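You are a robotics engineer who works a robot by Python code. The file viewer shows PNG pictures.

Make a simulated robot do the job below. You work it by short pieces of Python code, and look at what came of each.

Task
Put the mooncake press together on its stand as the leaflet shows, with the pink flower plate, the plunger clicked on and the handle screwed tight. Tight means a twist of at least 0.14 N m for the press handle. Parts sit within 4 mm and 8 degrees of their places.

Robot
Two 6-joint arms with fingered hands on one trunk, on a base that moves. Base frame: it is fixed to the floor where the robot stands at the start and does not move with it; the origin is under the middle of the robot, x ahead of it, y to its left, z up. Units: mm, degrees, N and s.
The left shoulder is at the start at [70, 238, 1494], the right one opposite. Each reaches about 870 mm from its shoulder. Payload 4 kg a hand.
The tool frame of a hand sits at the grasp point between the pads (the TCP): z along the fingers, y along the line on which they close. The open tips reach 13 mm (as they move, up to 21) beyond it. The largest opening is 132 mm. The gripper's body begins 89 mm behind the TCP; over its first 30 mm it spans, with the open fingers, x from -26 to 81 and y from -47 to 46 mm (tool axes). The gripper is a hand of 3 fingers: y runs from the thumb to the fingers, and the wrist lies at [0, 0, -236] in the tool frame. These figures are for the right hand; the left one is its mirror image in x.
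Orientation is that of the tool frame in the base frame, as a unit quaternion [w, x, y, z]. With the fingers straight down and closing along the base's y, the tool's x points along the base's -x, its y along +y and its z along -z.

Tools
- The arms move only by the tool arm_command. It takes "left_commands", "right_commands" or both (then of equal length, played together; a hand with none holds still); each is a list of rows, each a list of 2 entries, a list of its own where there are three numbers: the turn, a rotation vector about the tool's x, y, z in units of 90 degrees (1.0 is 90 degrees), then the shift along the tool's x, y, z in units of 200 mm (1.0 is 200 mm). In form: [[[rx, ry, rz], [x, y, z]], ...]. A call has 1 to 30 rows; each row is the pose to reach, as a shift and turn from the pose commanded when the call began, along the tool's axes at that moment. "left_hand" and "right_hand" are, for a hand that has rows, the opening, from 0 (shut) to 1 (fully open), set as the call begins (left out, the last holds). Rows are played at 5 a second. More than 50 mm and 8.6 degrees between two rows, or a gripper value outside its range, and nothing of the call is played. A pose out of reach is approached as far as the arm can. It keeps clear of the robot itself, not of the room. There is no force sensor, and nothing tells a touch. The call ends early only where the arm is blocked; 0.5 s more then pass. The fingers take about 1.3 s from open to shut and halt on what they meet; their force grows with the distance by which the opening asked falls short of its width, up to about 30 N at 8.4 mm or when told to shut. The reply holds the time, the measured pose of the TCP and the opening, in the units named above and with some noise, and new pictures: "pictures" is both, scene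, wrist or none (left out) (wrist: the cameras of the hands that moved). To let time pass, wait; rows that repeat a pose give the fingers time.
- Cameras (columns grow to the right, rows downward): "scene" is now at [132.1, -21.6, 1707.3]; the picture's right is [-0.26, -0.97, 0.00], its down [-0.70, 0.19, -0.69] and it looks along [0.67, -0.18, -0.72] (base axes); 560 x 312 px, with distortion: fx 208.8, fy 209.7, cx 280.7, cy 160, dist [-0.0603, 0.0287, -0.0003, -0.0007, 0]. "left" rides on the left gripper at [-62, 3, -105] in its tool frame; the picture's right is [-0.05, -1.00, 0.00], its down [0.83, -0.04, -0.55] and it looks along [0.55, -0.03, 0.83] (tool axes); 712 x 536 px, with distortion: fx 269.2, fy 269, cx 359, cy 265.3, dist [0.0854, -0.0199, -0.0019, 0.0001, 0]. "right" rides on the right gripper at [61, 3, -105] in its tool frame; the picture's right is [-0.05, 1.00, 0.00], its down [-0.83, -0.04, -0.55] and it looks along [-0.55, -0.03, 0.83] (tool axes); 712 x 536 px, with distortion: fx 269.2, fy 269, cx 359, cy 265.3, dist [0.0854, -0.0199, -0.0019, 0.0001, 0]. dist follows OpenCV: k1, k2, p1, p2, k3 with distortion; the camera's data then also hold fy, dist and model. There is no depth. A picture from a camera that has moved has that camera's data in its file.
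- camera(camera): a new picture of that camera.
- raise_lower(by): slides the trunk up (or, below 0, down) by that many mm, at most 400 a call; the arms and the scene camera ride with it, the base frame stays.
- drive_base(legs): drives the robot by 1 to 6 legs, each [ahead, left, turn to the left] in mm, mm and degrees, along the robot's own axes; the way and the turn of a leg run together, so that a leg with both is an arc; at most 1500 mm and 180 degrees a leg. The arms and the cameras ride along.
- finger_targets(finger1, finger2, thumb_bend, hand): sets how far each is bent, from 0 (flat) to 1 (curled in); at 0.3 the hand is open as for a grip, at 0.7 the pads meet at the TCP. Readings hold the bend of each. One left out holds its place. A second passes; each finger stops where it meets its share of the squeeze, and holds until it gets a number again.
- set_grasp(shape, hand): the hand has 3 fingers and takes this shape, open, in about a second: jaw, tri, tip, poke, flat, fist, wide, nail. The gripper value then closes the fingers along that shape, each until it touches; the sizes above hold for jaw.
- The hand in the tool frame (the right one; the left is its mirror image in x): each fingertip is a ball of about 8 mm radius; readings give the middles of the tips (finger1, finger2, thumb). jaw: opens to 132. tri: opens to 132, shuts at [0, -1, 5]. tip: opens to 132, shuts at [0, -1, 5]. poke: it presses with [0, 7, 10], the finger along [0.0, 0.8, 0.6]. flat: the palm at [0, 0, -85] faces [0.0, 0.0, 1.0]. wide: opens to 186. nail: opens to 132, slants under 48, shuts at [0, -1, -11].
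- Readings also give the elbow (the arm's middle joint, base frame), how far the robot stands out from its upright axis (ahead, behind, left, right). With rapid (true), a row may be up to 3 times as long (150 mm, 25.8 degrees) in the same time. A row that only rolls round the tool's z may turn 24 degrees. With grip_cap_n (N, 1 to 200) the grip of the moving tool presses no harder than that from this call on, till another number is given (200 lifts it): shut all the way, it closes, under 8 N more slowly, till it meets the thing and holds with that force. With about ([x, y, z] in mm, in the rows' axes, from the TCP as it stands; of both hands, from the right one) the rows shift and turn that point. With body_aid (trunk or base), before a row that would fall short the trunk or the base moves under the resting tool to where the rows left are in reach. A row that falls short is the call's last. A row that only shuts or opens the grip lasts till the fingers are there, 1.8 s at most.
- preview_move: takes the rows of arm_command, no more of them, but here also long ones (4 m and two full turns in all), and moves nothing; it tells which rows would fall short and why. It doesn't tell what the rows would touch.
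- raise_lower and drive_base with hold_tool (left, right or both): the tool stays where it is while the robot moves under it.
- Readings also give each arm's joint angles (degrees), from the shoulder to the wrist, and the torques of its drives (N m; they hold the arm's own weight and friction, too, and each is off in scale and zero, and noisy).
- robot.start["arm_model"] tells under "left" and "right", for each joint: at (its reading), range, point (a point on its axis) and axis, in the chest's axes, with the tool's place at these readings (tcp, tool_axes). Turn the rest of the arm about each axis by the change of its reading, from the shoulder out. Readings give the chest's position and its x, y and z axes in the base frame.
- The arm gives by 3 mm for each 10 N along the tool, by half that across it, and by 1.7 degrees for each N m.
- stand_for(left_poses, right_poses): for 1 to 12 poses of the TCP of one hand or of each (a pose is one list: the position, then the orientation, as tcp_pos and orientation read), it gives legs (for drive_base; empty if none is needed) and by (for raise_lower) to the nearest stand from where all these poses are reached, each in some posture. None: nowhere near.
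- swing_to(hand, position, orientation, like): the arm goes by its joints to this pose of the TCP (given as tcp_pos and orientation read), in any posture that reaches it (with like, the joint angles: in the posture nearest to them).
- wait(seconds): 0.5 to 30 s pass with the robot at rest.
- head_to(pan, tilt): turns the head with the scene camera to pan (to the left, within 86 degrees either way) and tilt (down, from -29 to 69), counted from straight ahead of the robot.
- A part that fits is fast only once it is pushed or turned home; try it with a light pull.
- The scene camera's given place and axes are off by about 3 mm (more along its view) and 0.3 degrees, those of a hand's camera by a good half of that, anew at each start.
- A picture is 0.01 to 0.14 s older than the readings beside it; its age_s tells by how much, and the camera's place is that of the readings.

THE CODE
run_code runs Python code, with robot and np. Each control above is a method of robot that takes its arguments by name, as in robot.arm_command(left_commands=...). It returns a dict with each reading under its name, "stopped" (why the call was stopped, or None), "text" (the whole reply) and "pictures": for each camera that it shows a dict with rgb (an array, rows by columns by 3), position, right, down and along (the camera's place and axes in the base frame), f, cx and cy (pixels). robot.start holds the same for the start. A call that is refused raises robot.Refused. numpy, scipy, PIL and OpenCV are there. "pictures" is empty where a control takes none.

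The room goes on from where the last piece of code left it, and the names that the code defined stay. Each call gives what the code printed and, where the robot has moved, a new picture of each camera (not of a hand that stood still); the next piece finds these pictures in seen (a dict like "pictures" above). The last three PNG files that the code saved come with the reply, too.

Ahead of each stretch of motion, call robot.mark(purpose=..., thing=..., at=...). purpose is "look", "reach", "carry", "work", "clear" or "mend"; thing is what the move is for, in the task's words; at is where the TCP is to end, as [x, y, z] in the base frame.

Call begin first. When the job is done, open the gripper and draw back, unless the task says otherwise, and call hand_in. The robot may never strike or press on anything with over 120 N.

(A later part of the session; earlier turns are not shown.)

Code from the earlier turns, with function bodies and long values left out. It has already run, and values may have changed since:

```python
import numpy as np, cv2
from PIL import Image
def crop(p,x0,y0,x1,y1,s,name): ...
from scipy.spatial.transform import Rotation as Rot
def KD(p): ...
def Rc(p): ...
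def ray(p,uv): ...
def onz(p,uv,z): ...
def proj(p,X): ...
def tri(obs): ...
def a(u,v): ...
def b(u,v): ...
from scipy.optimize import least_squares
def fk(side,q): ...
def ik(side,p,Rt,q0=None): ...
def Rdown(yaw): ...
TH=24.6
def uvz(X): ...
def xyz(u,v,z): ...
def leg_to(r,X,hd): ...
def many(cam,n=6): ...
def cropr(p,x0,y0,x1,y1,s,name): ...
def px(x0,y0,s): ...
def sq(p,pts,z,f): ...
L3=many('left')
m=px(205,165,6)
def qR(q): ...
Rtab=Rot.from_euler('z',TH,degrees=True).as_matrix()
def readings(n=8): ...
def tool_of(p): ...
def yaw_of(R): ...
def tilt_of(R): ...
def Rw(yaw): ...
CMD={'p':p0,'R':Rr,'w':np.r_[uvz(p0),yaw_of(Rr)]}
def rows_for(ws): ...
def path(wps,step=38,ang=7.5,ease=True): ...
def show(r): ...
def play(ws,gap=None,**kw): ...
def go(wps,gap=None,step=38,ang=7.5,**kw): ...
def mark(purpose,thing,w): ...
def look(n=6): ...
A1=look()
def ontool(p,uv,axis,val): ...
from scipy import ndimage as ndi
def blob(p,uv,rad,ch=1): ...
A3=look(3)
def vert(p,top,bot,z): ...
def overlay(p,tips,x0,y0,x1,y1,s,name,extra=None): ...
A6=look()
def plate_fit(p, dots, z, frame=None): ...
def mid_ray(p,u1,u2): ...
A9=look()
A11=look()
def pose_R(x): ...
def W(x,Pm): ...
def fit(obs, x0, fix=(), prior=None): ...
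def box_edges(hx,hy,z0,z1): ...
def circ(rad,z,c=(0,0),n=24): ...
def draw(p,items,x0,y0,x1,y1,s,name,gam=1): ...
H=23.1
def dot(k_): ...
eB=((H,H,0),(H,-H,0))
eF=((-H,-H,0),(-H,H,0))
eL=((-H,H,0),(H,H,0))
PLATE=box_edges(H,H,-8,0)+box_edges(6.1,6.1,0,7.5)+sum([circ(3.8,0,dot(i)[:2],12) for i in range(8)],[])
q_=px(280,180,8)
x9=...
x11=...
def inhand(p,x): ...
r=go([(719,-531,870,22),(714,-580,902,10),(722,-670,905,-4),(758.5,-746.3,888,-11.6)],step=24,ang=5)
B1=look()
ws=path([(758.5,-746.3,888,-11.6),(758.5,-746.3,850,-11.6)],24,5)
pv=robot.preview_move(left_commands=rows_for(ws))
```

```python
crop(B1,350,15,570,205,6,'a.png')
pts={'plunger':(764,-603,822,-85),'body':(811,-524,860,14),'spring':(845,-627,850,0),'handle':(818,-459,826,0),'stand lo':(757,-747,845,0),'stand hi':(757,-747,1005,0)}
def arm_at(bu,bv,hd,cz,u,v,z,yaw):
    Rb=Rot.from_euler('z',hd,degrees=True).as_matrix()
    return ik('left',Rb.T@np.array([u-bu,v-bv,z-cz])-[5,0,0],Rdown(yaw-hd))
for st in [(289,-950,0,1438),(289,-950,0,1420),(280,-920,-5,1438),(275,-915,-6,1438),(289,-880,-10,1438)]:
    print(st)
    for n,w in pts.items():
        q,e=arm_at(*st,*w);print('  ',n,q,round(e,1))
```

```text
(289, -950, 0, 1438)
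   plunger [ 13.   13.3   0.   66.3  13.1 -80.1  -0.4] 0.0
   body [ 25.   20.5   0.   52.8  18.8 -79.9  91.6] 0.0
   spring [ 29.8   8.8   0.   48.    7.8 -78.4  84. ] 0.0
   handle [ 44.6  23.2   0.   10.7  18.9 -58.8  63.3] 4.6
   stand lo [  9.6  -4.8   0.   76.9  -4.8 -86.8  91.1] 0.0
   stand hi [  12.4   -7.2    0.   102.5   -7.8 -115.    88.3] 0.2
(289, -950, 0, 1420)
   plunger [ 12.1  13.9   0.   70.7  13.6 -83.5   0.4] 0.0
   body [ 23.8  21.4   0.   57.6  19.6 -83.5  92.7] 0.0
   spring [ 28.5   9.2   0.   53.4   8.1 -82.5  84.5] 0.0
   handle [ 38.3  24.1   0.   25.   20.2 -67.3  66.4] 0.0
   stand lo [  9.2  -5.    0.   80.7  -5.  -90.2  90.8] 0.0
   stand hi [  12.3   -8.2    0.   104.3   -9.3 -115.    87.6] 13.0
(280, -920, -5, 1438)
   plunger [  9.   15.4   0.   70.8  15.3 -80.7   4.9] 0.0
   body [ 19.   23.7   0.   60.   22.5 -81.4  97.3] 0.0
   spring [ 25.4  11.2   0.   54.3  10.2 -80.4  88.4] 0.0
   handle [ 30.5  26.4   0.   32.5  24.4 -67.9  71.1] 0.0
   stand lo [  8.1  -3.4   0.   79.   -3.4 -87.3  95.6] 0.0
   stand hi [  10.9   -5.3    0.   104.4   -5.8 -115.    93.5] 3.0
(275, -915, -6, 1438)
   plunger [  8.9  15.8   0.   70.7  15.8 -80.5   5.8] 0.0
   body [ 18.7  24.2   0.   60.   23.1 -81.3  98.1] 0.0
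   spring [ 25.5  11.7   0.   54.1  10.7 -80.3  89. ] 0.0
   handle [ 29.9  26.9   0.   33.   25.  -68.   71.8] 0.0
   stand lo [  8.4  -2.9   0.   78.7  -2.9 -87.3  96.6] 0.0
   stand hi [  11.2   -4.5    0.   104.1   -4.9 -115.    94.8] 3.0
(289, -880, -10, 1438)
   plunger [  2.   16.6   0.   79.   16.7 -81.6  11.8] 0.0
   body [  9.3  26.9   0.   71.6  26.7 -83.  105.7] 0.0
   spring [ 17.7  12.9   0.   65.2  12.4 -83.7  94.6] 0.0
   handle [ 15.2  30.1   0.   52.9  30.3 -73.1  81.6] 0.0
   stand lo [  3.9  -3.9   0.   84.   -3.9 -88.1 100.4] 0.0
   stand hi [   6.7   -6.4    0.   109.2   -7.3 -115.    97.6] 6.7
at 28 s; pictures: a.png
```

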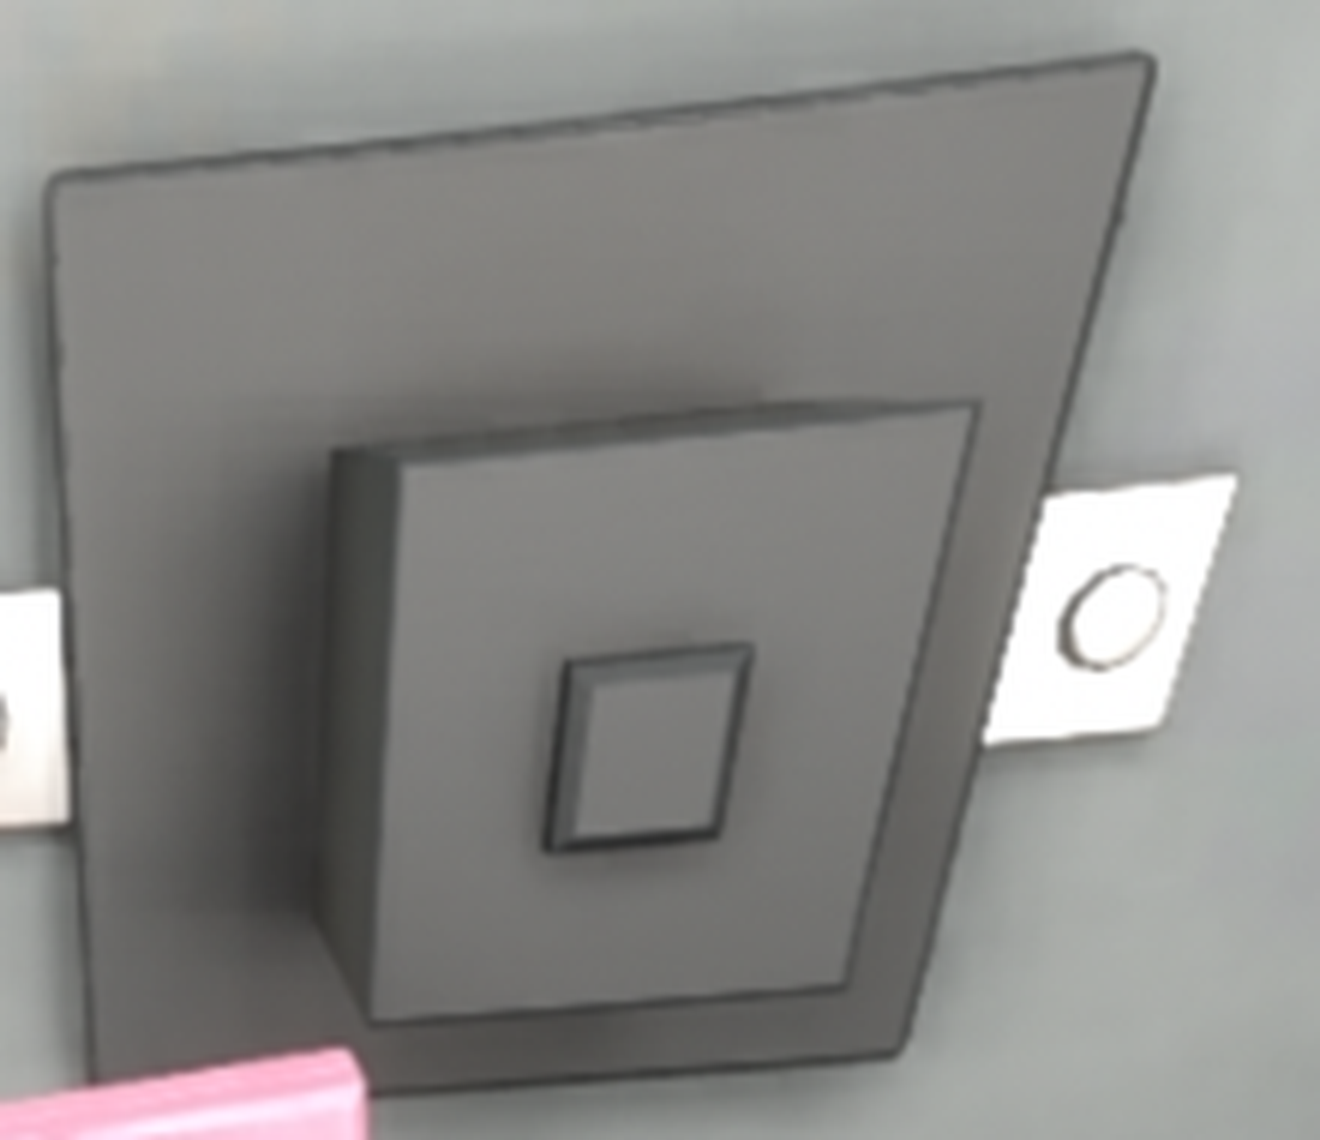

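```python
s_=px(350,15,6)
post1=[(399,466),(979,405),(848,988),(372,1022)]
post3=[(981,528),(1207,540),(1181,718),(968,711)]
for u1,u3 in zip(post1,post3):
    X,e=tri([(B1,s_(*u1)),(L3,m(*u3))]);print(uvz(X),e)
for z in (846,848,850): sq(B1,post1,z,s_);sq(L3,post3,z,m)
print('stud');sq(B1,[(564,660),(755,644),(720,838),(544,855)],850,s_);sq(B1,[(594,684),(733,674),(712,826),(574,837)],852,s_)
print('post height',vert(B1,s_(399,466),s_(331,450),848),vert(B1,s_(372,1022),s_(312,912),848))
for st in [(275,-890,-7,1455),(270,-895,-7,1450),(265,-885,-8,1450)]:
    print(st)
    for n,w in pts.items():
        q,e=arm_at(*st,*w);print('  ',n,q,round(e,1))
```

```text
[ 783.2 -725.1  852.3] [0.8, 0.8]
[ 783.2 -769.1  853.7] [0.7, 0.7]
[ 739.3 -769.7  853.4] [0.3, 0.3]
[ 740.3 -725.   855.3] [0.6, 0.6]
centre [ 759.9 -750.2] sides [46.2 45.9 46.1 45.6] ang [-0.1  0.1 -0.5  0.3] -0.1
centre [ 756.5 -747.8] sides [45.4 45.2 46.1 46.2] ang [-0.8  1.2  0.5  0.4] 0.3
centre [ 760.2 -749.5] sides [45.6 45.3 45.5 45. ] ang [-0.1  0.1 -0.5  0.3] -0.1
centre [ 757.8 -747.5] sides [45.1 44.8 45.7 45.9] ang [-0.8  1.2  0.5  0.4] 0.3
centre [ 760.6 -748.9] sides [45.1 44.8 44.9 44.5] ang [-0.1  0.1 -0.5  0.3] -0.1
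centre [ 759.2 -747.2] sides [44.8 44.5 45.4 45.5] ang [-0.8  1.2  0.5  0.4] 0.3
stud
centre [ 760.3 -749.3] sides [15.9 15.3 15.7 15.6] ang [-0.8 -0.6  0.4  0.5] -0.1
centre [ 760.3 -749.4] sides [11.6 11.9 12.1 12.1] ang [-1.3  1.8 -0.6 -0.6] -0.2
post height 41.818933249938254 44.15592539776935
(275, -890, -7, 1455)
   plunger [  8.8  13.2   0.   68.5  13.3 -78.1   7.1] 0.0
   body [ 17.7  22.1   0.   59.5  21.3 -79.4  99.8] 0.0
   spring [ 25.4   9.8   0.   51.4   9.  -77.5  90.7] 0.0
   handle [ 28.3  25.2   0.   33.3  24.1 -66.2  74.1] 0.0
   stand lo [  8.9  -5.    0.   74.8  -5.  -83.9  98.3] 0.0
   stand hi [  10.3   -7.6    0.   102.1   -8.1 -112.4   95.3] 0.0
(270, -895, -7, 1450)
   plunger [  9.6  13.9   0.   68.3  14.  -78.7   6.8] 0.0
   body [ 18.7  22.6   0.   58.7  21.7 -79.7  99.3] 0.0
   spring [ 26.4  10.4   0.   50.8   9.5 -77.8  90.3] 0.0
   handle [ 30.   25.6   0.   31.3  24.1 -66.1  73.2] 0.0
   stand lo [  9.5  -4.2   0.   75.   -4.2 -84.7  98.1] 0.0
   stand hi [  11.3   -6.4    0.   101.8   -6.9 -113.2   95.6] 0.0
(265, -885, -8, 1450)
   plunger [  9.6  13.8   0.   68.4  13.8 -78.7   7.9] 0.0
   body [ 18.3  22.6   0.   59.2  21.7 -79.9 100.5] 0.0
   spring [ 26.5  10.4   0.   50.6   9.5 -77.8  91.3] 0.0
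   handle [ 28.8  25.7   0.   33.2  24.4 -66.7  74.7] 0.0
   stand lo [ 10.   -4.4   0.   74.3  -4.3 -84.5  99.2] 0.0
   stand hi [  11.8   -6.6    0.   101.2   -7.  -113.1   96.6] 0.0
at 28 s; pictures: none, as the robot has not moved
```

```python
mark('carry','pink flower plate',(761.5,-748.3,872))
lg=leg_to(r,xyz(268,-890,0),TH-7.5);print(lg)
r=robot.drive_base(legs=[lg]);show(r);print(r['robot x, y, heading'])
def sync(n=8):
    p=look(n);CMD.update(p=p['t'],R=p['R'],w=np.r_[uvz(p['t']),yaw_of(p['R'])+360*np.round((CMD['w'][3]-yaw_of(p['R']))/360)]);return p
B2=sync()
def show2(r):
    for ln in r['text'].split('\n'):
        if not ln.split(':')[0].replace('left_','').replace('right_','') in ('time','tcp_pos','orientation','finger_gap','shape','bend','fingertips','joint angles','joint torques','elbow','trunk travel left (down, up)','robot x, y, heading','stands out','chest position','chest axes','head pan, tilt'): print('  !!',ln)
def play(ws,gap=None,**kw):
    if gap is not None: kw['left_hand']=float(np.clip(gap/132,0,1))
    r=robot.arm_command(left_commands=rows_for(ws),**kw)
    w=np.array(ws[-1],float);CMD.update(p=xyz(*w[:3]),R=Rw(w[3]),w=w);show(r);show2(r)
    return r
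r=go([(761.5,-748.3,875,-11.6)],step=18,ang=4)
B3=look()
crop(B3,230,90,500,320,5,'a.png')
```

```text
[-19.605330777687122, -14.879136236010401, -7.399999999999999]
stop None | t 30.0 tcp [ 726.  -765.4  904.1] yaw -13.8 tilt [ 0.1 -0. ] cmd [ 728.1 -694.9  903.6   -6.7] gap 2.8
  tips [[-12.0, 3.7, -11.9], [12.0, 9.3, -9.9], [0.2, -14.8, -12.3]] bend [0.76, 0.74, 0.57] q [3.5, -10.0, 0.0, 94.9, -10.1, -98.1, 82.5] tau [6.53, -1.69, -0.68, 7.91, 0.09, -0.13, 0.02]
[614.5, -695.0, 17.3]
look tcp [ 726.7 -767.9  904.9] yaw -13.86 tilt [0.13, -0.12]
stop None | t 31.4 tcp [ 761.7 -744.6  874.1] yaw -11.4 tilt [-0.1  0. ] cmd [ 761.5 -748.3  875.   -11.6] gap 2.8
  tips [[-12.0, 3.7, -11.9], [12.0, 9.3, -9.9], [0.2, -14.8, -12.3]] bend [0.76, 0.74, 0.57] q [9.4, -4.7, 0.0, 83.1, -4.6, -92.4, 86.4] tau [6.89, -1.03, -0.66, 8.68, -0.02, -0.08, 0.01]
  !! left joints allow a turn about the tool's z of: [250.0, -80.0]
look tcp [ 762.4 -746.1  874.1] yaw -11.51 tilt [-0.04, -0.07]
at 31 s; pictures: scene, right, left, a.png
```

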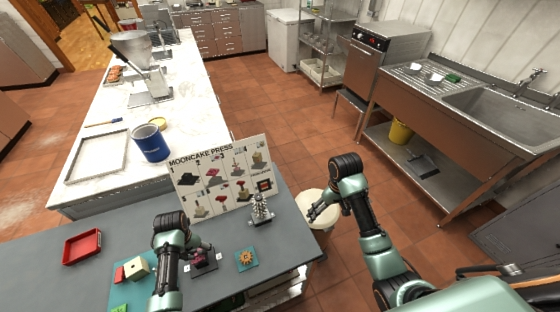

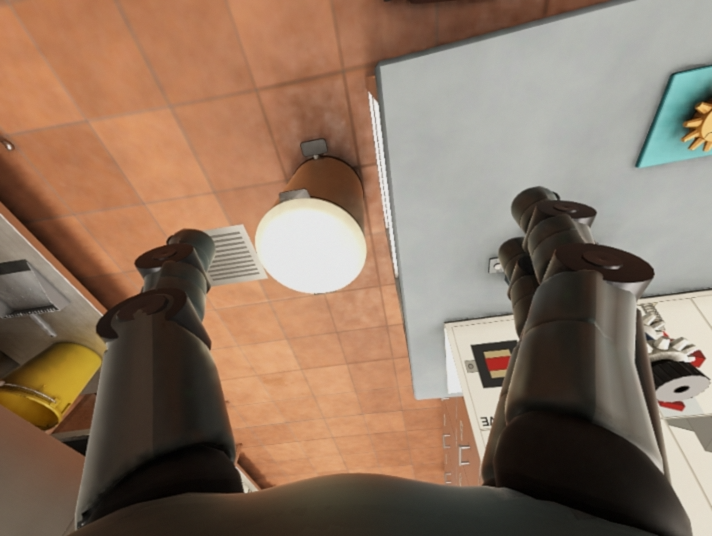

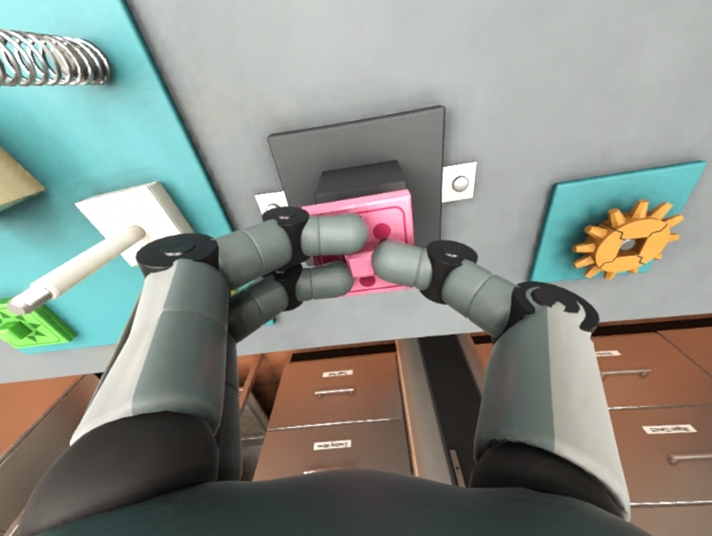

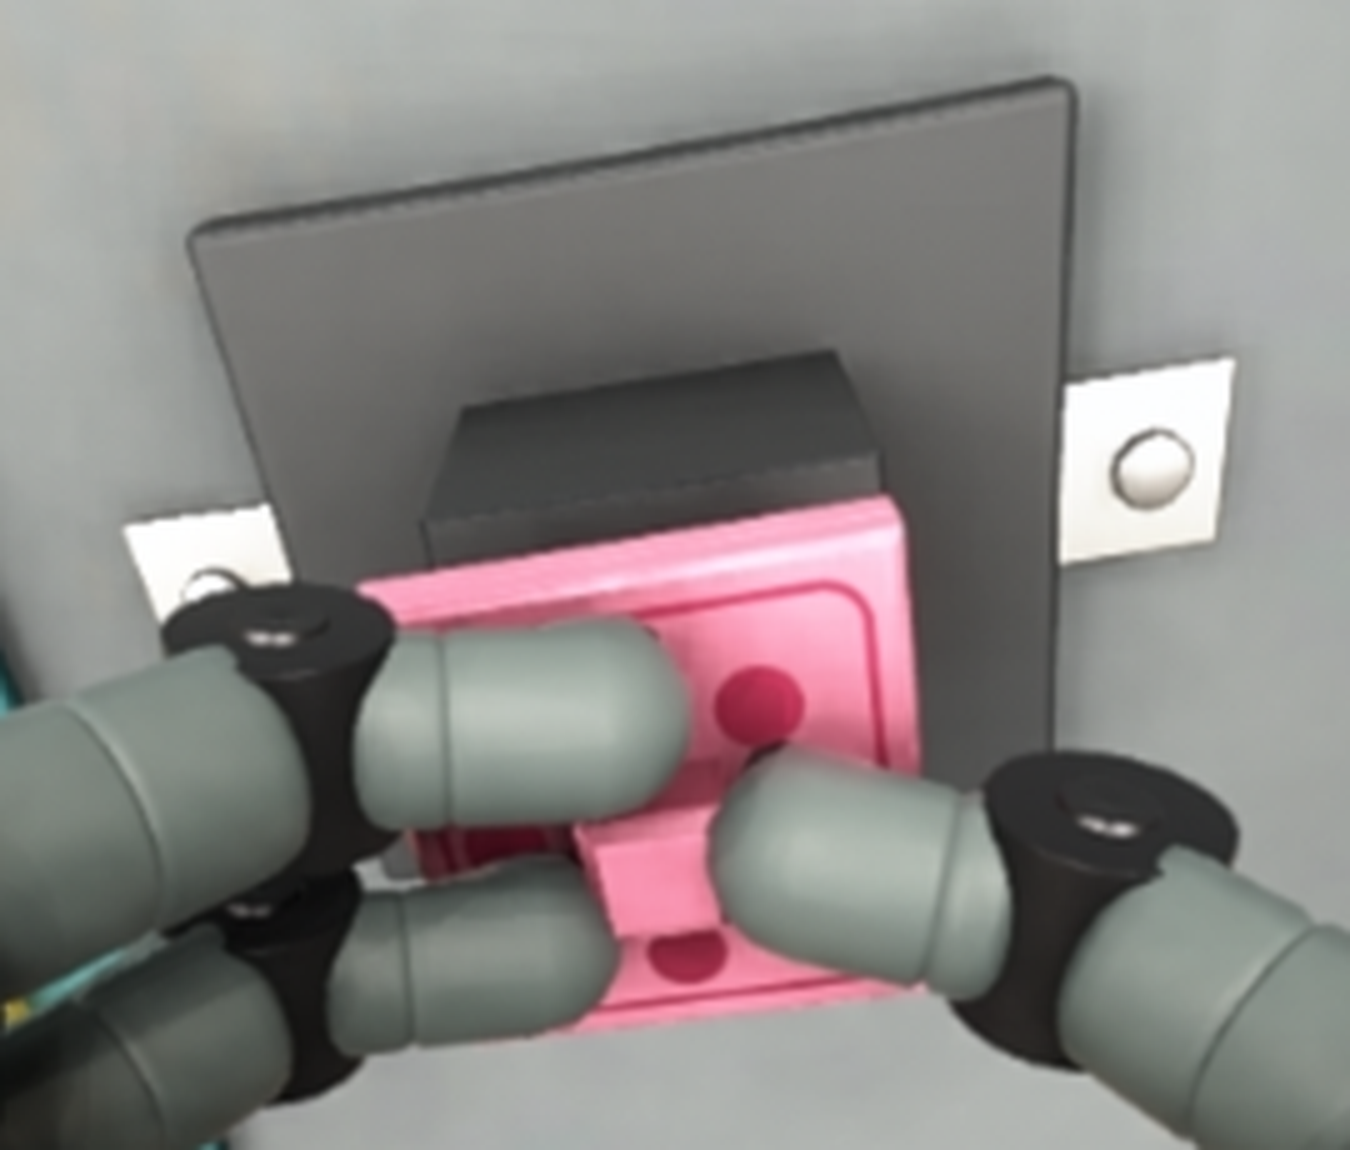

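```python
t_=px(230,90,5)
PH=22.7
def stand_obs(hp):
    return [(B3,'p',(PH,PH,0),t_(424,522)),(B3,'p',(PH,-PH,0),t_(878,454)),(B3,'p',(PH,PH,-hp),t_(463,408)),(B3,'p',(PH,-PH,-hp),t_(835,350))]
xb1=fit([(B1,'p',M,s_(*u)) for M,u in zip([(PH,PH,0),(PH,-PH,0),(-PH,-PH,0),(-PH,PH,0)],post1)],[760,-749,848,0,0,0],fix=(4,5))
for hp in (38,40,42,44):
    print(hp,[ (uvz(onz(B1,s_(*u),xb1[2]-hp))-xb1[:3])[:2] for u in [(331,450),(312,912),(50,185),(1152,60),(903,1053),(1237,474),(1161,727)]])
    xb3=fit(stand_obs(hp),[760,-749,848,0,0,0],fix=(4,5))
    print('   ',[ (uvz(onz(B3,t_(*u),xb3[2]-hp))-xb3[:3])[:2] for u in [(190,240),(1075,88),(1236,357),(1219,540)]])
xp3=fit([(B3,'p',(H,-H,0),t_(905,524)),(B3,'p',(-H,-H,0),t_(922,987)),(B3,'p',dot(1),t_(760,705)),(B3,'l',eF,t_(570,1033)),(B3,'l',eL,t_(420,860)),(B3,'l',eB,t_(430,602)),(B3,'p',(H,H,-8),t_(360,583)),(B3,'p',(H,-H,-8),t_(888,494))],[760,-749,876,0,0,0])
print(inhand(B3,xp3)[0])
```

```text
fit [760.22, -749.57, 847.84, -0.05, 0.0, 0.0] rms 0.19 max 0.39
38 [array([23. , 23.4]), array([-21.1,  23.9]), array([44.8, 50.4]), array([ 44.8, -48.2]), array([-43.5, -48.3]), array([ 12.8, -66.6]), array([ -9.7, -66.9])]
fit [759.25, -748.96, 847.61, -0.15, 0.0, 0.0] rms 0.47 max 0.82
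    [array([45.4, 48.9]), array([ 45.1, -49.6]), array([ 14.6, -69.4]), array([ -7.7, -69.6])]
40 [array([23. , 23.1]), array([-21.6,  23.6]), array([45. , 50.4]), array([ 45. , -49.2]), array([-44.2, -49.3]), array([ 12.7, -67.8]), array([-10.1, -68.1])]
fit [759.13, -748.95, 847.86, -0.15, 0.0, 0.0] rms 0.3 max 0.52
    [array([45.3, 49.5]), array([ 45. , -50.1]), array([ 14.2, -70. ]), array([ -8.4, -70.3])]
42 [array([22.9, 22.8]), array([-22.1,  23.3]), array([45.1, 50.4]), array([ 45.1, -50.1]), array([-44.9, -50.3]), array([ 12.5, -69. ]), array([-10.5, -69.2])]
fit [759.0, -748.93, 848.07, -0.15, 0.0, 0.0] rms 0.33 max 0.71
    [array([45.2, 50.1]), array([ 45. , -50.6]), array([ 13.8, -70.7]), array([ -9., -71.])]
44 [array([22.8, 22.6]), array([-22.6,  23.1]), array([45.3, 50.4]), array([ 45.3, -51.1]), array([-45.6, -51.2]), array([ 12.4, -70.2]), array([-10.8, -70.4])]
fit [758.86, -748.91, 848.22, -0.15, 0.0, 0.0] rms 0.52 max 0.98
    [array([45.2, 50.6]), array([ 44.9, -51.1]), array([ 13.4, -71.4]), array([ -9.6, -71.7])]
fit [760.45, -747.15, 874.83, -0.07, 1.88, 1.75] rms 0.47 max 1.06
[ 1.7 -1.4 -0.7]
at 31 s; pictures: none, as the robot has not moved
```

```python
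r=go([(760.1,-750,862,-11.7)],step=7)
B4=look()
STAND=box_edges(PH,PH,-42,0)+box_edges(45,50.3,-50,-42)
crop(B4,250,100,490,320,6,'a.png')
```

```text
stop None | t 32.1 tcp [ 759.4 -745.7  860.3] yaw -11.4 tilt [-0.1  0. ] cmd [ 760.1 -750.   862.   -11.7] gap 2.8
  tips [[-12.0, 3.7, -11.9], [12.0, 9.3, -9.9], [0.2, -14.8, -12.3]] bend [0.76, 0.74, 0.57] q [9.3, -4.8, 0.0, 80.8, -4.8, -90.0, 86.6] tau [7.55, -0.53, -0.82, 8.03, 0.14, -0.07, 0.0]
  !! left joints allow a turn about the tool's z of: [250.0, -80.0]
look tcp [ 759.6 -746.9  860.9] yaw -11.47 tilt [-0.07, -0.08]
at 32 s; pictures: scene, left, a.png
```

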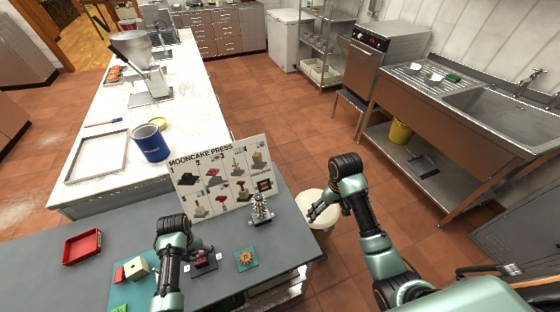

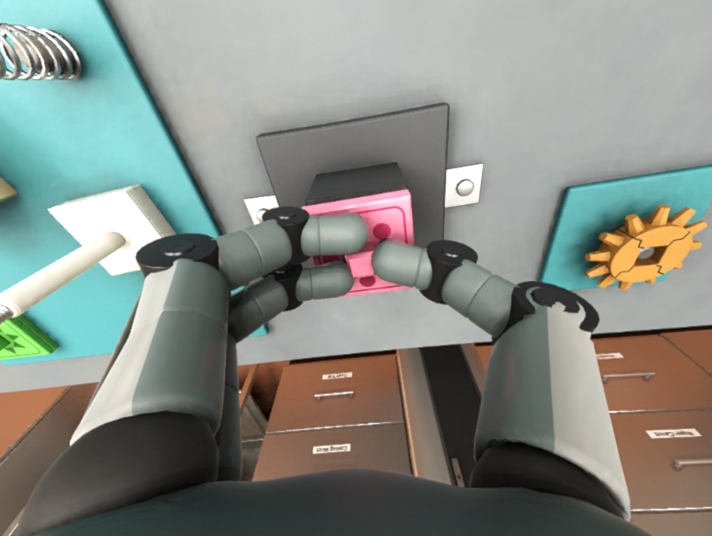

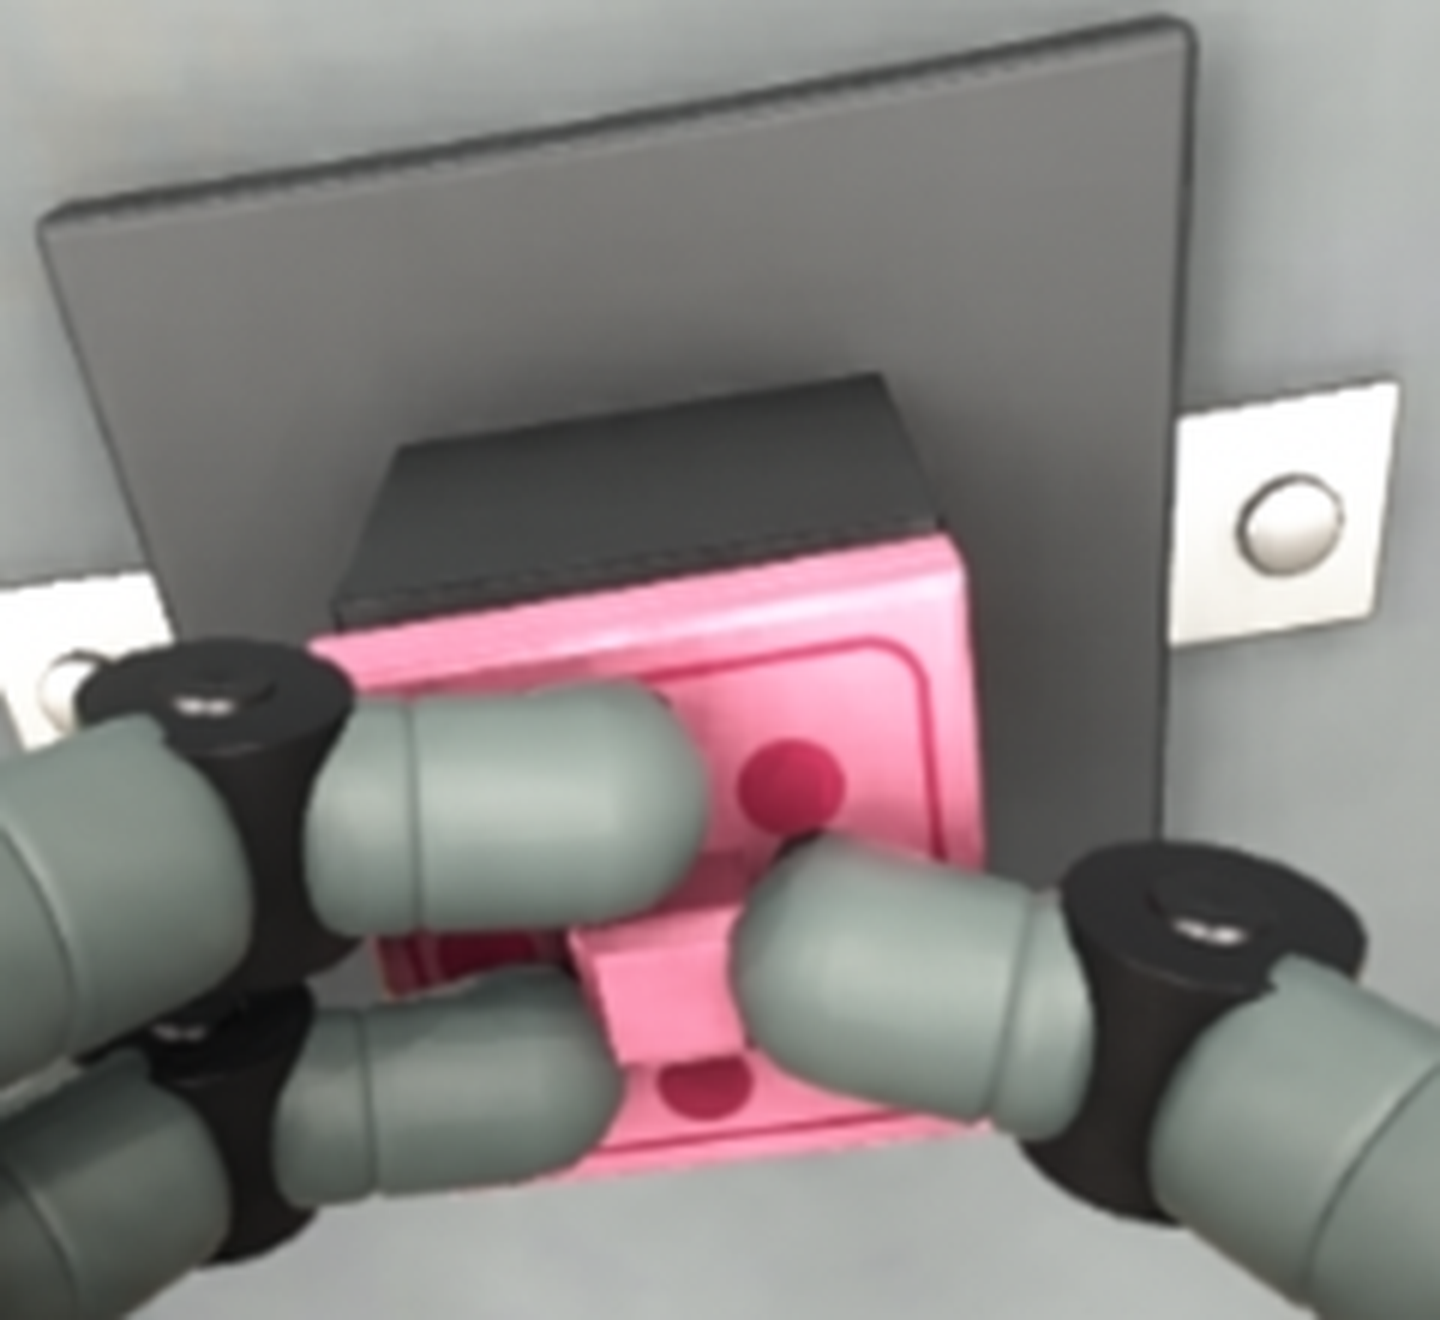

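```python
t_=px(250,100,6)
xb4=fit([(B4,'p',(PH,PH,0),t_(331,603)),(B4,'p',(PH,-PH,0),t_(943,514)),(B4,'p',(PH,PH,-42),t_(400,448)),(B4,'p',(PH,-PH,-42),t_(881,372)),(B4,'p',(45,50.3,-42),t_(38,226)),(B4,'p',(45,-50.3,-42),t_(1197,30))],[760,-749,848,0,0,0],fix=(4,5))
xp4=fit([(B4,'p',(H,-H,0),t_(966,569)),(B4,'p',(-H,-H,0),t_(987,1126)),(B4,'p',dot(1),t_(792,787)),(B4,'l',eF,t_(565,1180)),(B4,'l',eL,t_(380,970)),(B4,'l',eB,t_(400,662)),(B4,'p',(H,H,-8),t_(310,640)),(B4,'p',(H,-H,-8),t_(946,533))],[760,-749,862,0,0,0])
print(inhand(B4,xp4)[0], 'bottom centre', uvz(W(xp4,(0,0,-8))[0]))
draw(B4,[(xb4,STAND,(0,255,255)),(xp4,PLATE,(255,255,0))],280,140,450,310,8,'a.png',gam=.7)
```

```text
fit [758.71, -748.26, 849.62, -0.21, 0.0, 0.0] rms 0.21 max 0.51
fit [757.82, -747.87, 862.11, -0.0, 1.73, 1.59] rms 0.45 max 1.03
[ 1.5 -1.3 -1.2] bottom centre [ 757.6 -747.6  854.1]
at 32 s; pictures: a.png
```

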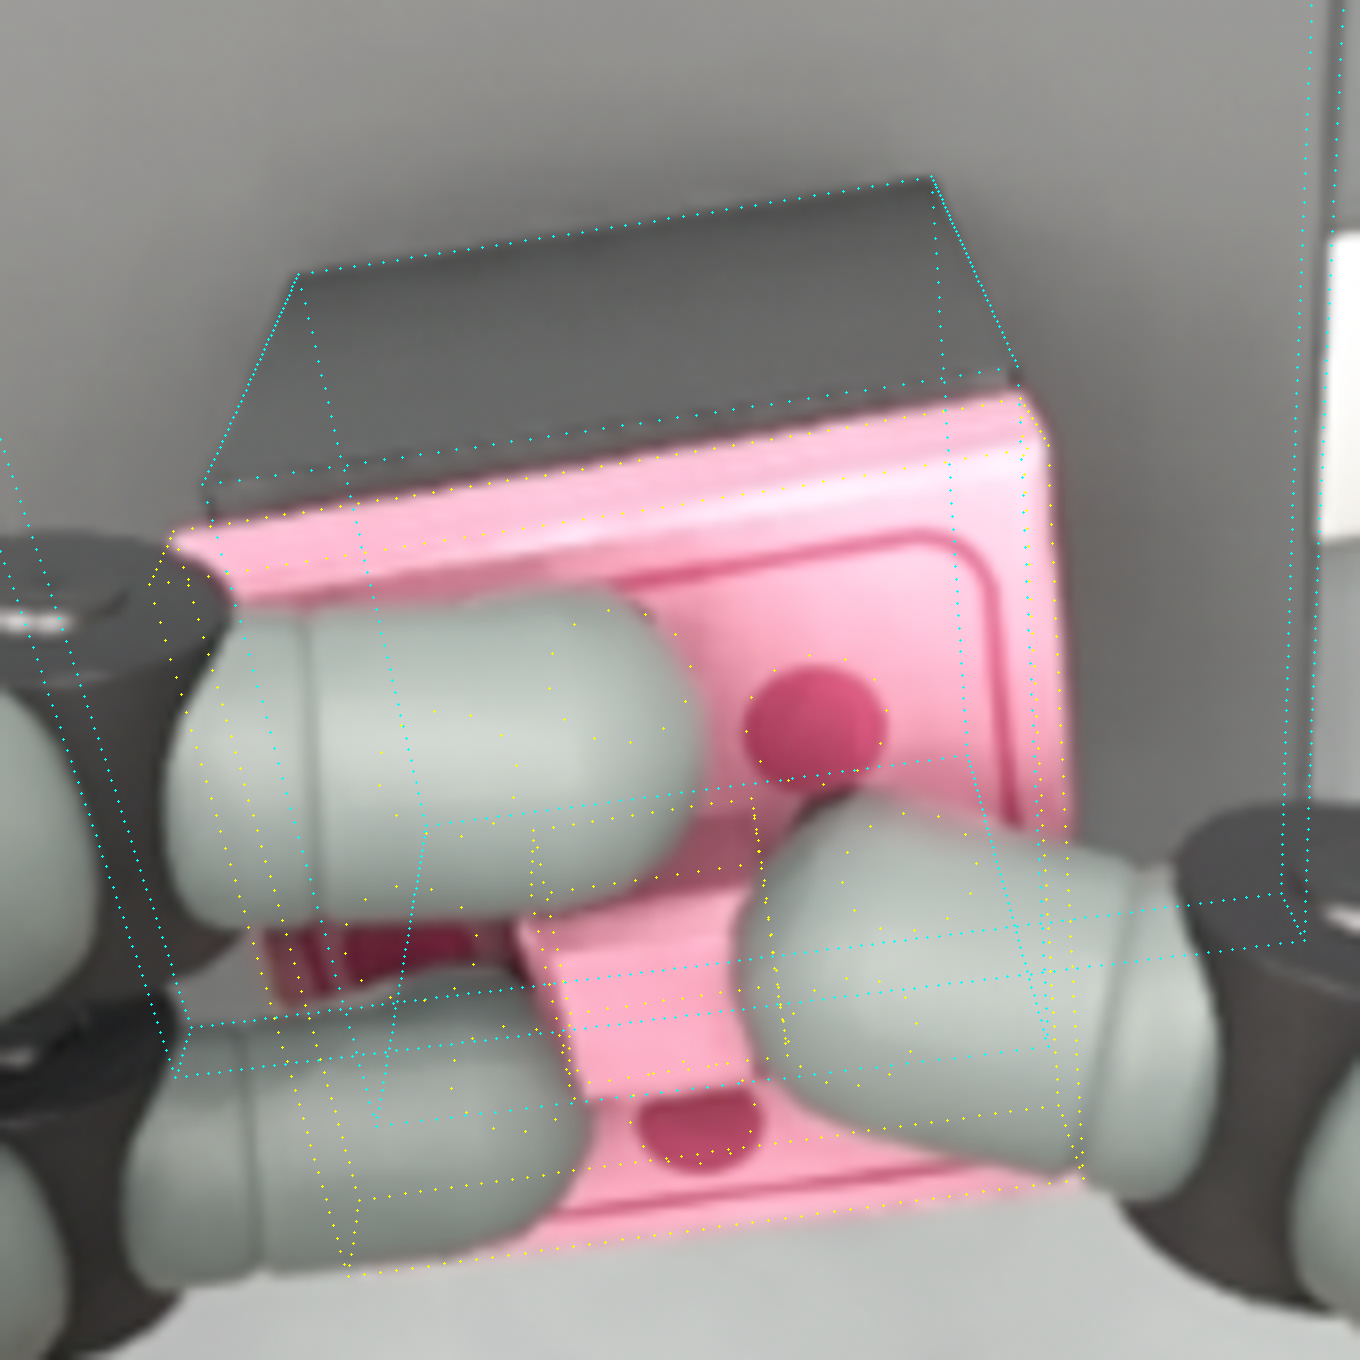

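```python
r=play([np.array([760.8,-750.7,z,-11.8]) for z in (860,857,854.5,853)])
B5=look()
crop(B5,250,100,490,320,6,'a.png')
```

```text
stop None | t 33.1 tcp [ 761.8 -748.   856. ] yaw -12.1 tilt [0.1 0.1] cmd [ 760.8 -750.7  853.   -11.8] gap 3.8
  tips [[-12.0, 3.7, -11.9], [11.8, 8.9, -11.3], [0.1, -15.5, -12.0]] bend [0.76, 0.74, 0.56] q [9.7, -4.8, 0.0, 79.2, -4.8, -88.7, 86.2] tau [5.0, -0.77, -0.68, 4.91, 0.34, -0.16, -0.02]
  !! left joints allow a turn about the tool's z of: [250.0, -80.0]
look tcp [ 762.1 -747.3  855.5] yaw -11.99 tilt [0.21, -0.01]
at 33 s; pictures: scene, left, a.png
```

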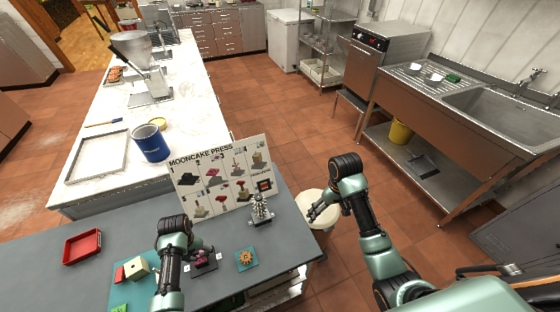

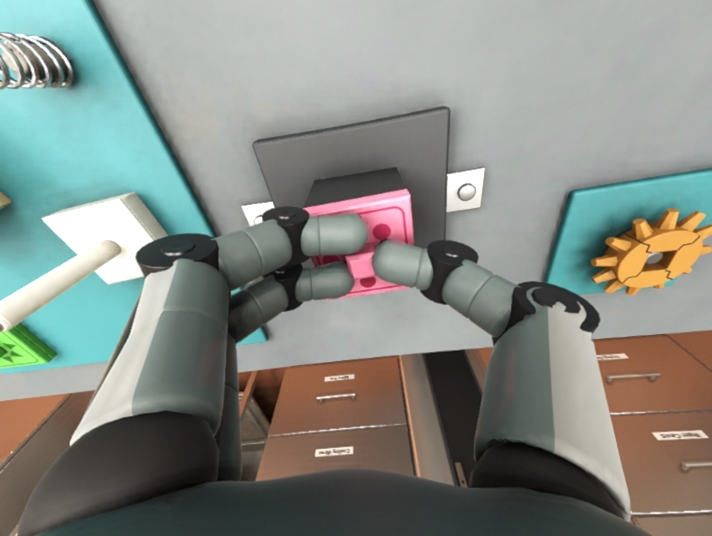

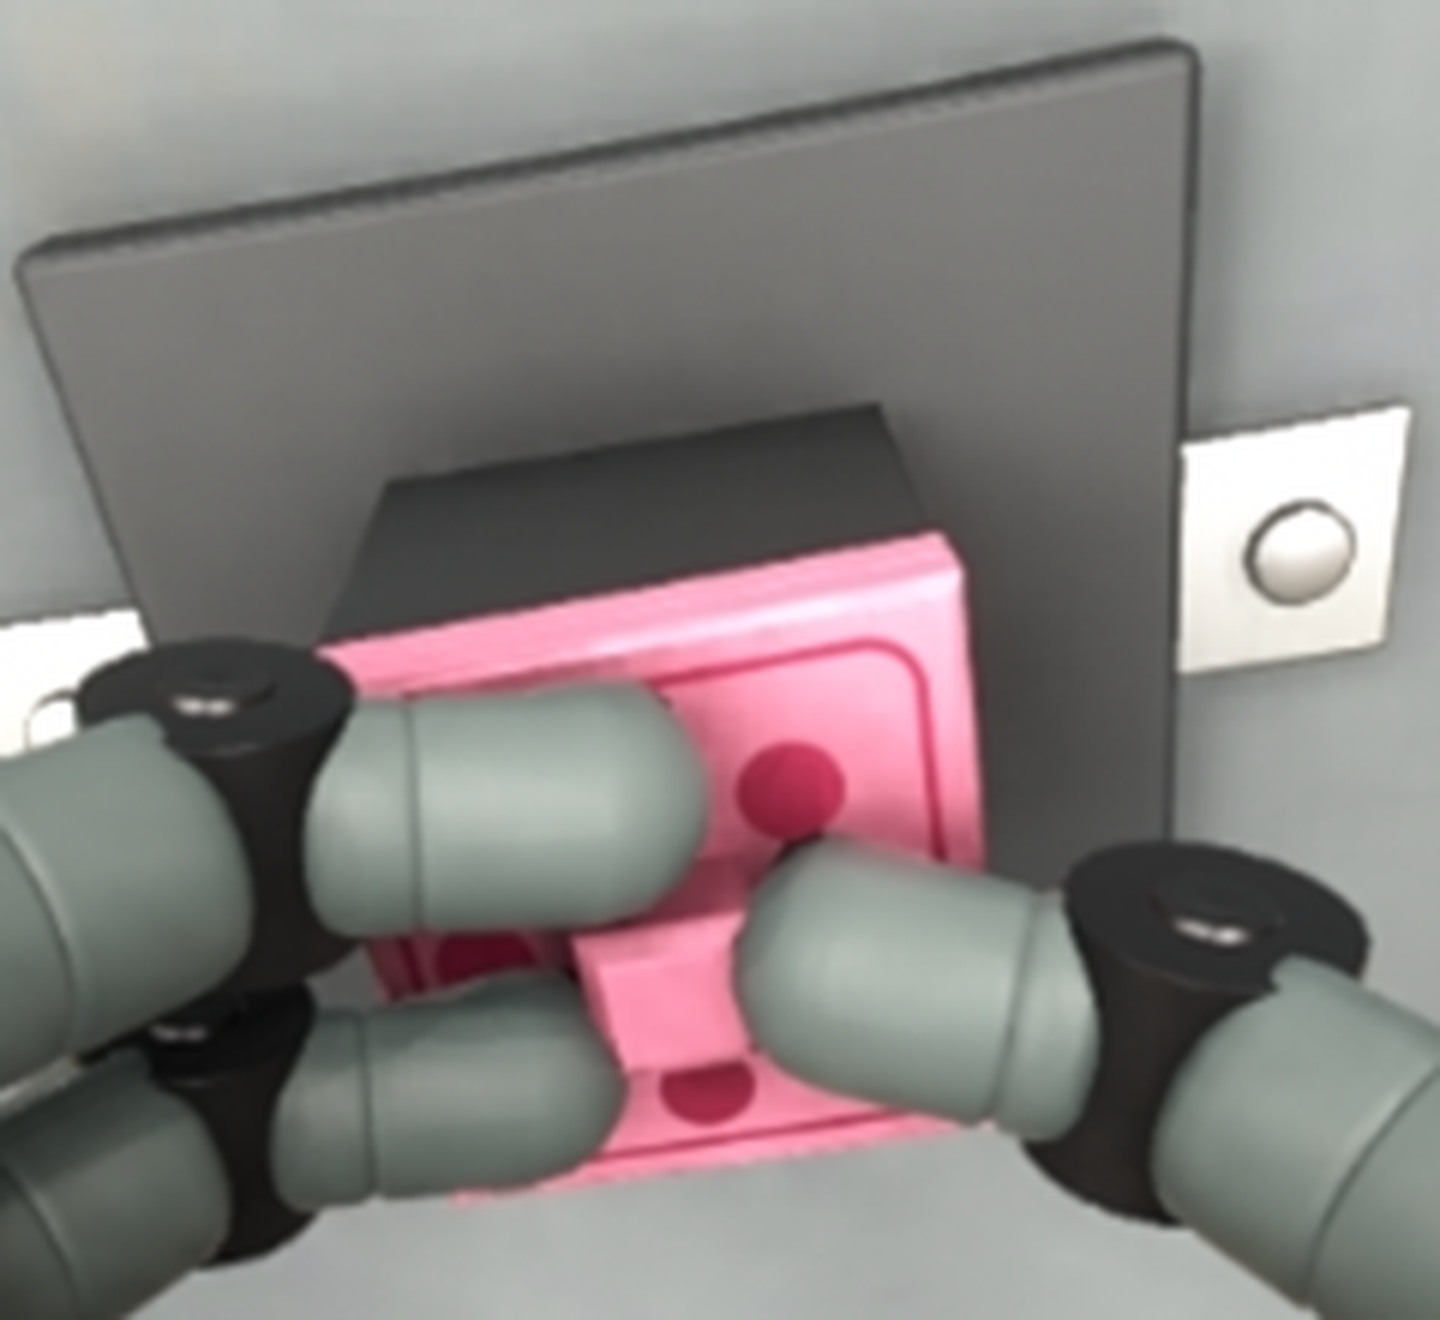

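```python
xb5=fit([(B5,'p',(PH,PH,-42),t_(387,486)),(B5,'p',(PH,-PH,-42),t_(879,403)),(B5,'p',(45,50.3,-42),t_(17,268)),(B5,'p',(45,-50.3,-42),t_(1199,56)),(B5,'l',((PH,PH,0),(PH,PH,-42)),t_(321,643)),(B5,'l',((PH,-PH,0),(PH,-PH,-42)),t_(932,532))],[760,-749,848,0,0,0],fix=(4,5))
xp5=fit([(B5,'p',(H,-H,0),t_(964,571)),(B5,'p',(-H,-H,0),t_(989,1126)),(B5,'p',dot(1),t_(791,790)),(B5,'l',eF,t_(565,1188)),(B5,'l',eL,t_(379,975)),(B5,'l',eB,t_(430,665)),(B5,'p',(H,H,-8),t_(310,650)),(B5,'p',(H,-H,-8),t_(941,533))],[760,-749,862,0,0,0])
print(inhand(B5,xp5)[0], 'bottom centre', uvz(W(xp5,(0,0,-8))[0]))
xs=xb5.copy();xs[2]+=8
draw(B5,[(xb5,STAND[:12],(0,255,255)),(xs,PLATE,(255,255,0))],280,140,450,310,8,'a.png',gam=.7)
```

```text
fit [759.71, -748.1, 849.64, -0.05, 0.0, 0.0] rms 0.31 max 0.76
fit [759.94, -748.4, 856.81, -0.17, 1.75, 2.77] rms 0.48 max 1.11
[ 1.8 -1.5 -1.3] bottom centre [ 759.7 -748.   848.8]
at 33 s; pictures: a.png
```

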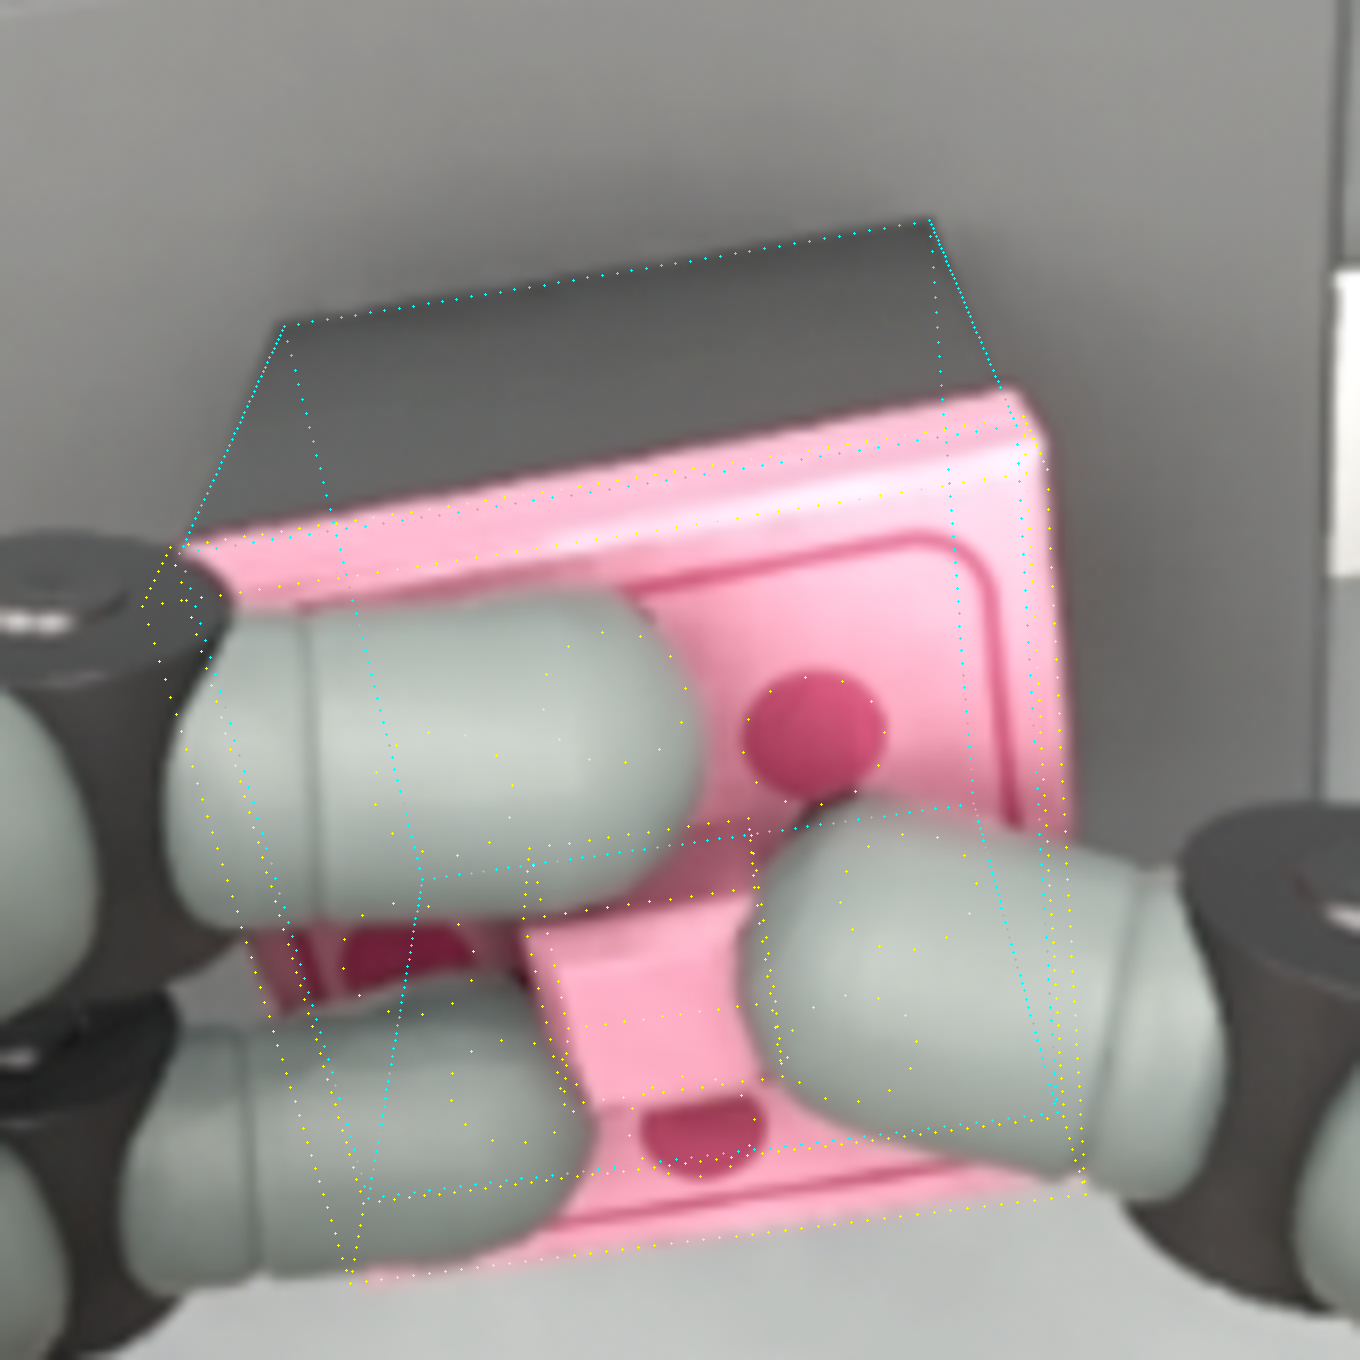

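```python
def samp(img,Q): return ndi.map_coordinates(img,[Q[...,1],Q[...,0]],order=3,mode='nearest')
def rays(p,Q):
    K,D=KD(p);n=cv2.undistortPointsIter(np.array(Q,float).reshape(-1,1,2),K,D,None,None,(3,100,1e-9))[:,0]
    d=np.c_[n,np.ones(len(n))]@Rc(p).T;return d/np.linalg.norm(d,axis=1)[:,None]
def pattern_pts(LH,dr=14.3,rr=3.8):
    out=[]
    for s in np.arange(-15,15.1,1.5):
        for n in [(1,0),(-1,0),(0,1),(0,-1)]:
            n=np.array([*n,0.]);t=np.array([-n[1],n[0],0]);out.append(('ridge',n*LH+t*s,n))
    for i in range(8):
        c0=np.array(dot(i))*dr/14.3
        for a_ in np.arange(0,360,20):
            n=np.array([np.cos(np.radians(a_)),np.sin(np.radians(a_)),0]);out.append(('edge',c0+rr*n,n))
    return out
def plate_meas(p,x,LH=19.7,rr=3.8,win=1.3):
    rgb=p['rgb'].astype(float);G=np.log(rgb[...,1]+8);pink=((rgb[...,0]>1.25*rgb[...,1])&(rgb[...,0]>70)).astype(float)
    stud=cv2.convexHull(proj(p,W(x,[(a_,b2,z) for a_ in(-6.8,6.8) for b2 in(-6.8,6.8) for z in (0,10)])).astype(np.float32))
    G=rgb[...,1];ts=np.linspace(-win,win,53);M=[]
    for kind,c0,n in pattern_pts(LH,rr=rr):
        Q=proj(p,W(x,c0+ts[:,None]*n))
        if ndi.map_coordinates(pink,[Q[:,1],Q[:,0]],order=1).min()<.99: continue
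        if any(cv2.pointPolygonTest(stud,tuple(map(float,q)),False)>=0 for q in Q[::13]): continue
        v=samp(G,Q)
        if kind=='ridge':
            v=v-np.linspace(v[0],v[-1],len(v));i=v.argmin()
            if v[i]>-10: continue
        else:
            i=np.gradient(v).argmax()
            if v[-1]-v[0]<20: continue
        if 3<i<49: M.append((kind,c0,n,Q[i]))
    return M
def plate_fit6(p,x0,fix=(),LH=19.7,rr=3.8,free_geo=False):
    x=np.array(x0,float);fr=[i for i in range(6) if i not in fix]
    for it in range(3):
        M=plate_meas(p,x,LH,rr);D=rays(p,[m_[3] for m_ in M]);C=np.array([m_[1] for m_ in M]);N=np.array([m_[2] for m_ in M]);isr=np.array([m_[0]=='ridge' for m_ in M])
        def f(y):
            xx=x.copy();xx[fr]=y[:len(fr)];Rm=Rtab@pose_R(xx);o=Rm.T@(p['position']-xyz(*xx[:3]));d=D@Rm
            X=o+d*(-o[2]/d[:,2])[:,None];e=((X-C)*N).sum(1)-np.where(isr,0,y[-1])
            if free_geo: e=e-np.where(isr,y[-2],0)
            return e
        s=least_squares(f,np.r_[x[fr],[0]*(1+free_geo)],loss='soft_l1',f_scale=.08);x[fr]=s.x[:len(fr)]
    print('plate',x.round(2).tolist(),'n',isr.sum(),(~isr).sum(),'rms',round(float(np.sqrt((s.fun**2).mean())),3),'extra',s.x[len(fr):].round(2).tolist(),'in hand',inhand(p,x)[0].round(2).tolist());return x
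for p,x0 in [(A1,[728.6,-530.85,815,26.3,0,0]),(A3,[727.16,-529.14,815,26.75,0,0]),(A6,[726.2,-530,815,24.9,0,0])]: plate_fit6(p,x0,free_geo=True)
```

```text
plate [728.91, -530.71, 816.05, 26.35, -0.07, 0.1] n 74 125 rms 0.061 extra [0.05, -0.11] in hand [-2.16, -0.19, 63.68]
plate [727.25, -529.08, 815.26, 26.8, -0.35, -0.09] n 84 121 rms 0.05 extra [0.06, -0.04] in hand [0.71, 0.88, 4.35]
plate [726.42, -529.73, 815.97, 24.83, -0.1, 0.27] n 76 129 rms 0.05 extra [0.08, -0.09] in hand [-0.01, -21.85, 45.63]
at 33 s; pictures: none, as the robot has not moved
```

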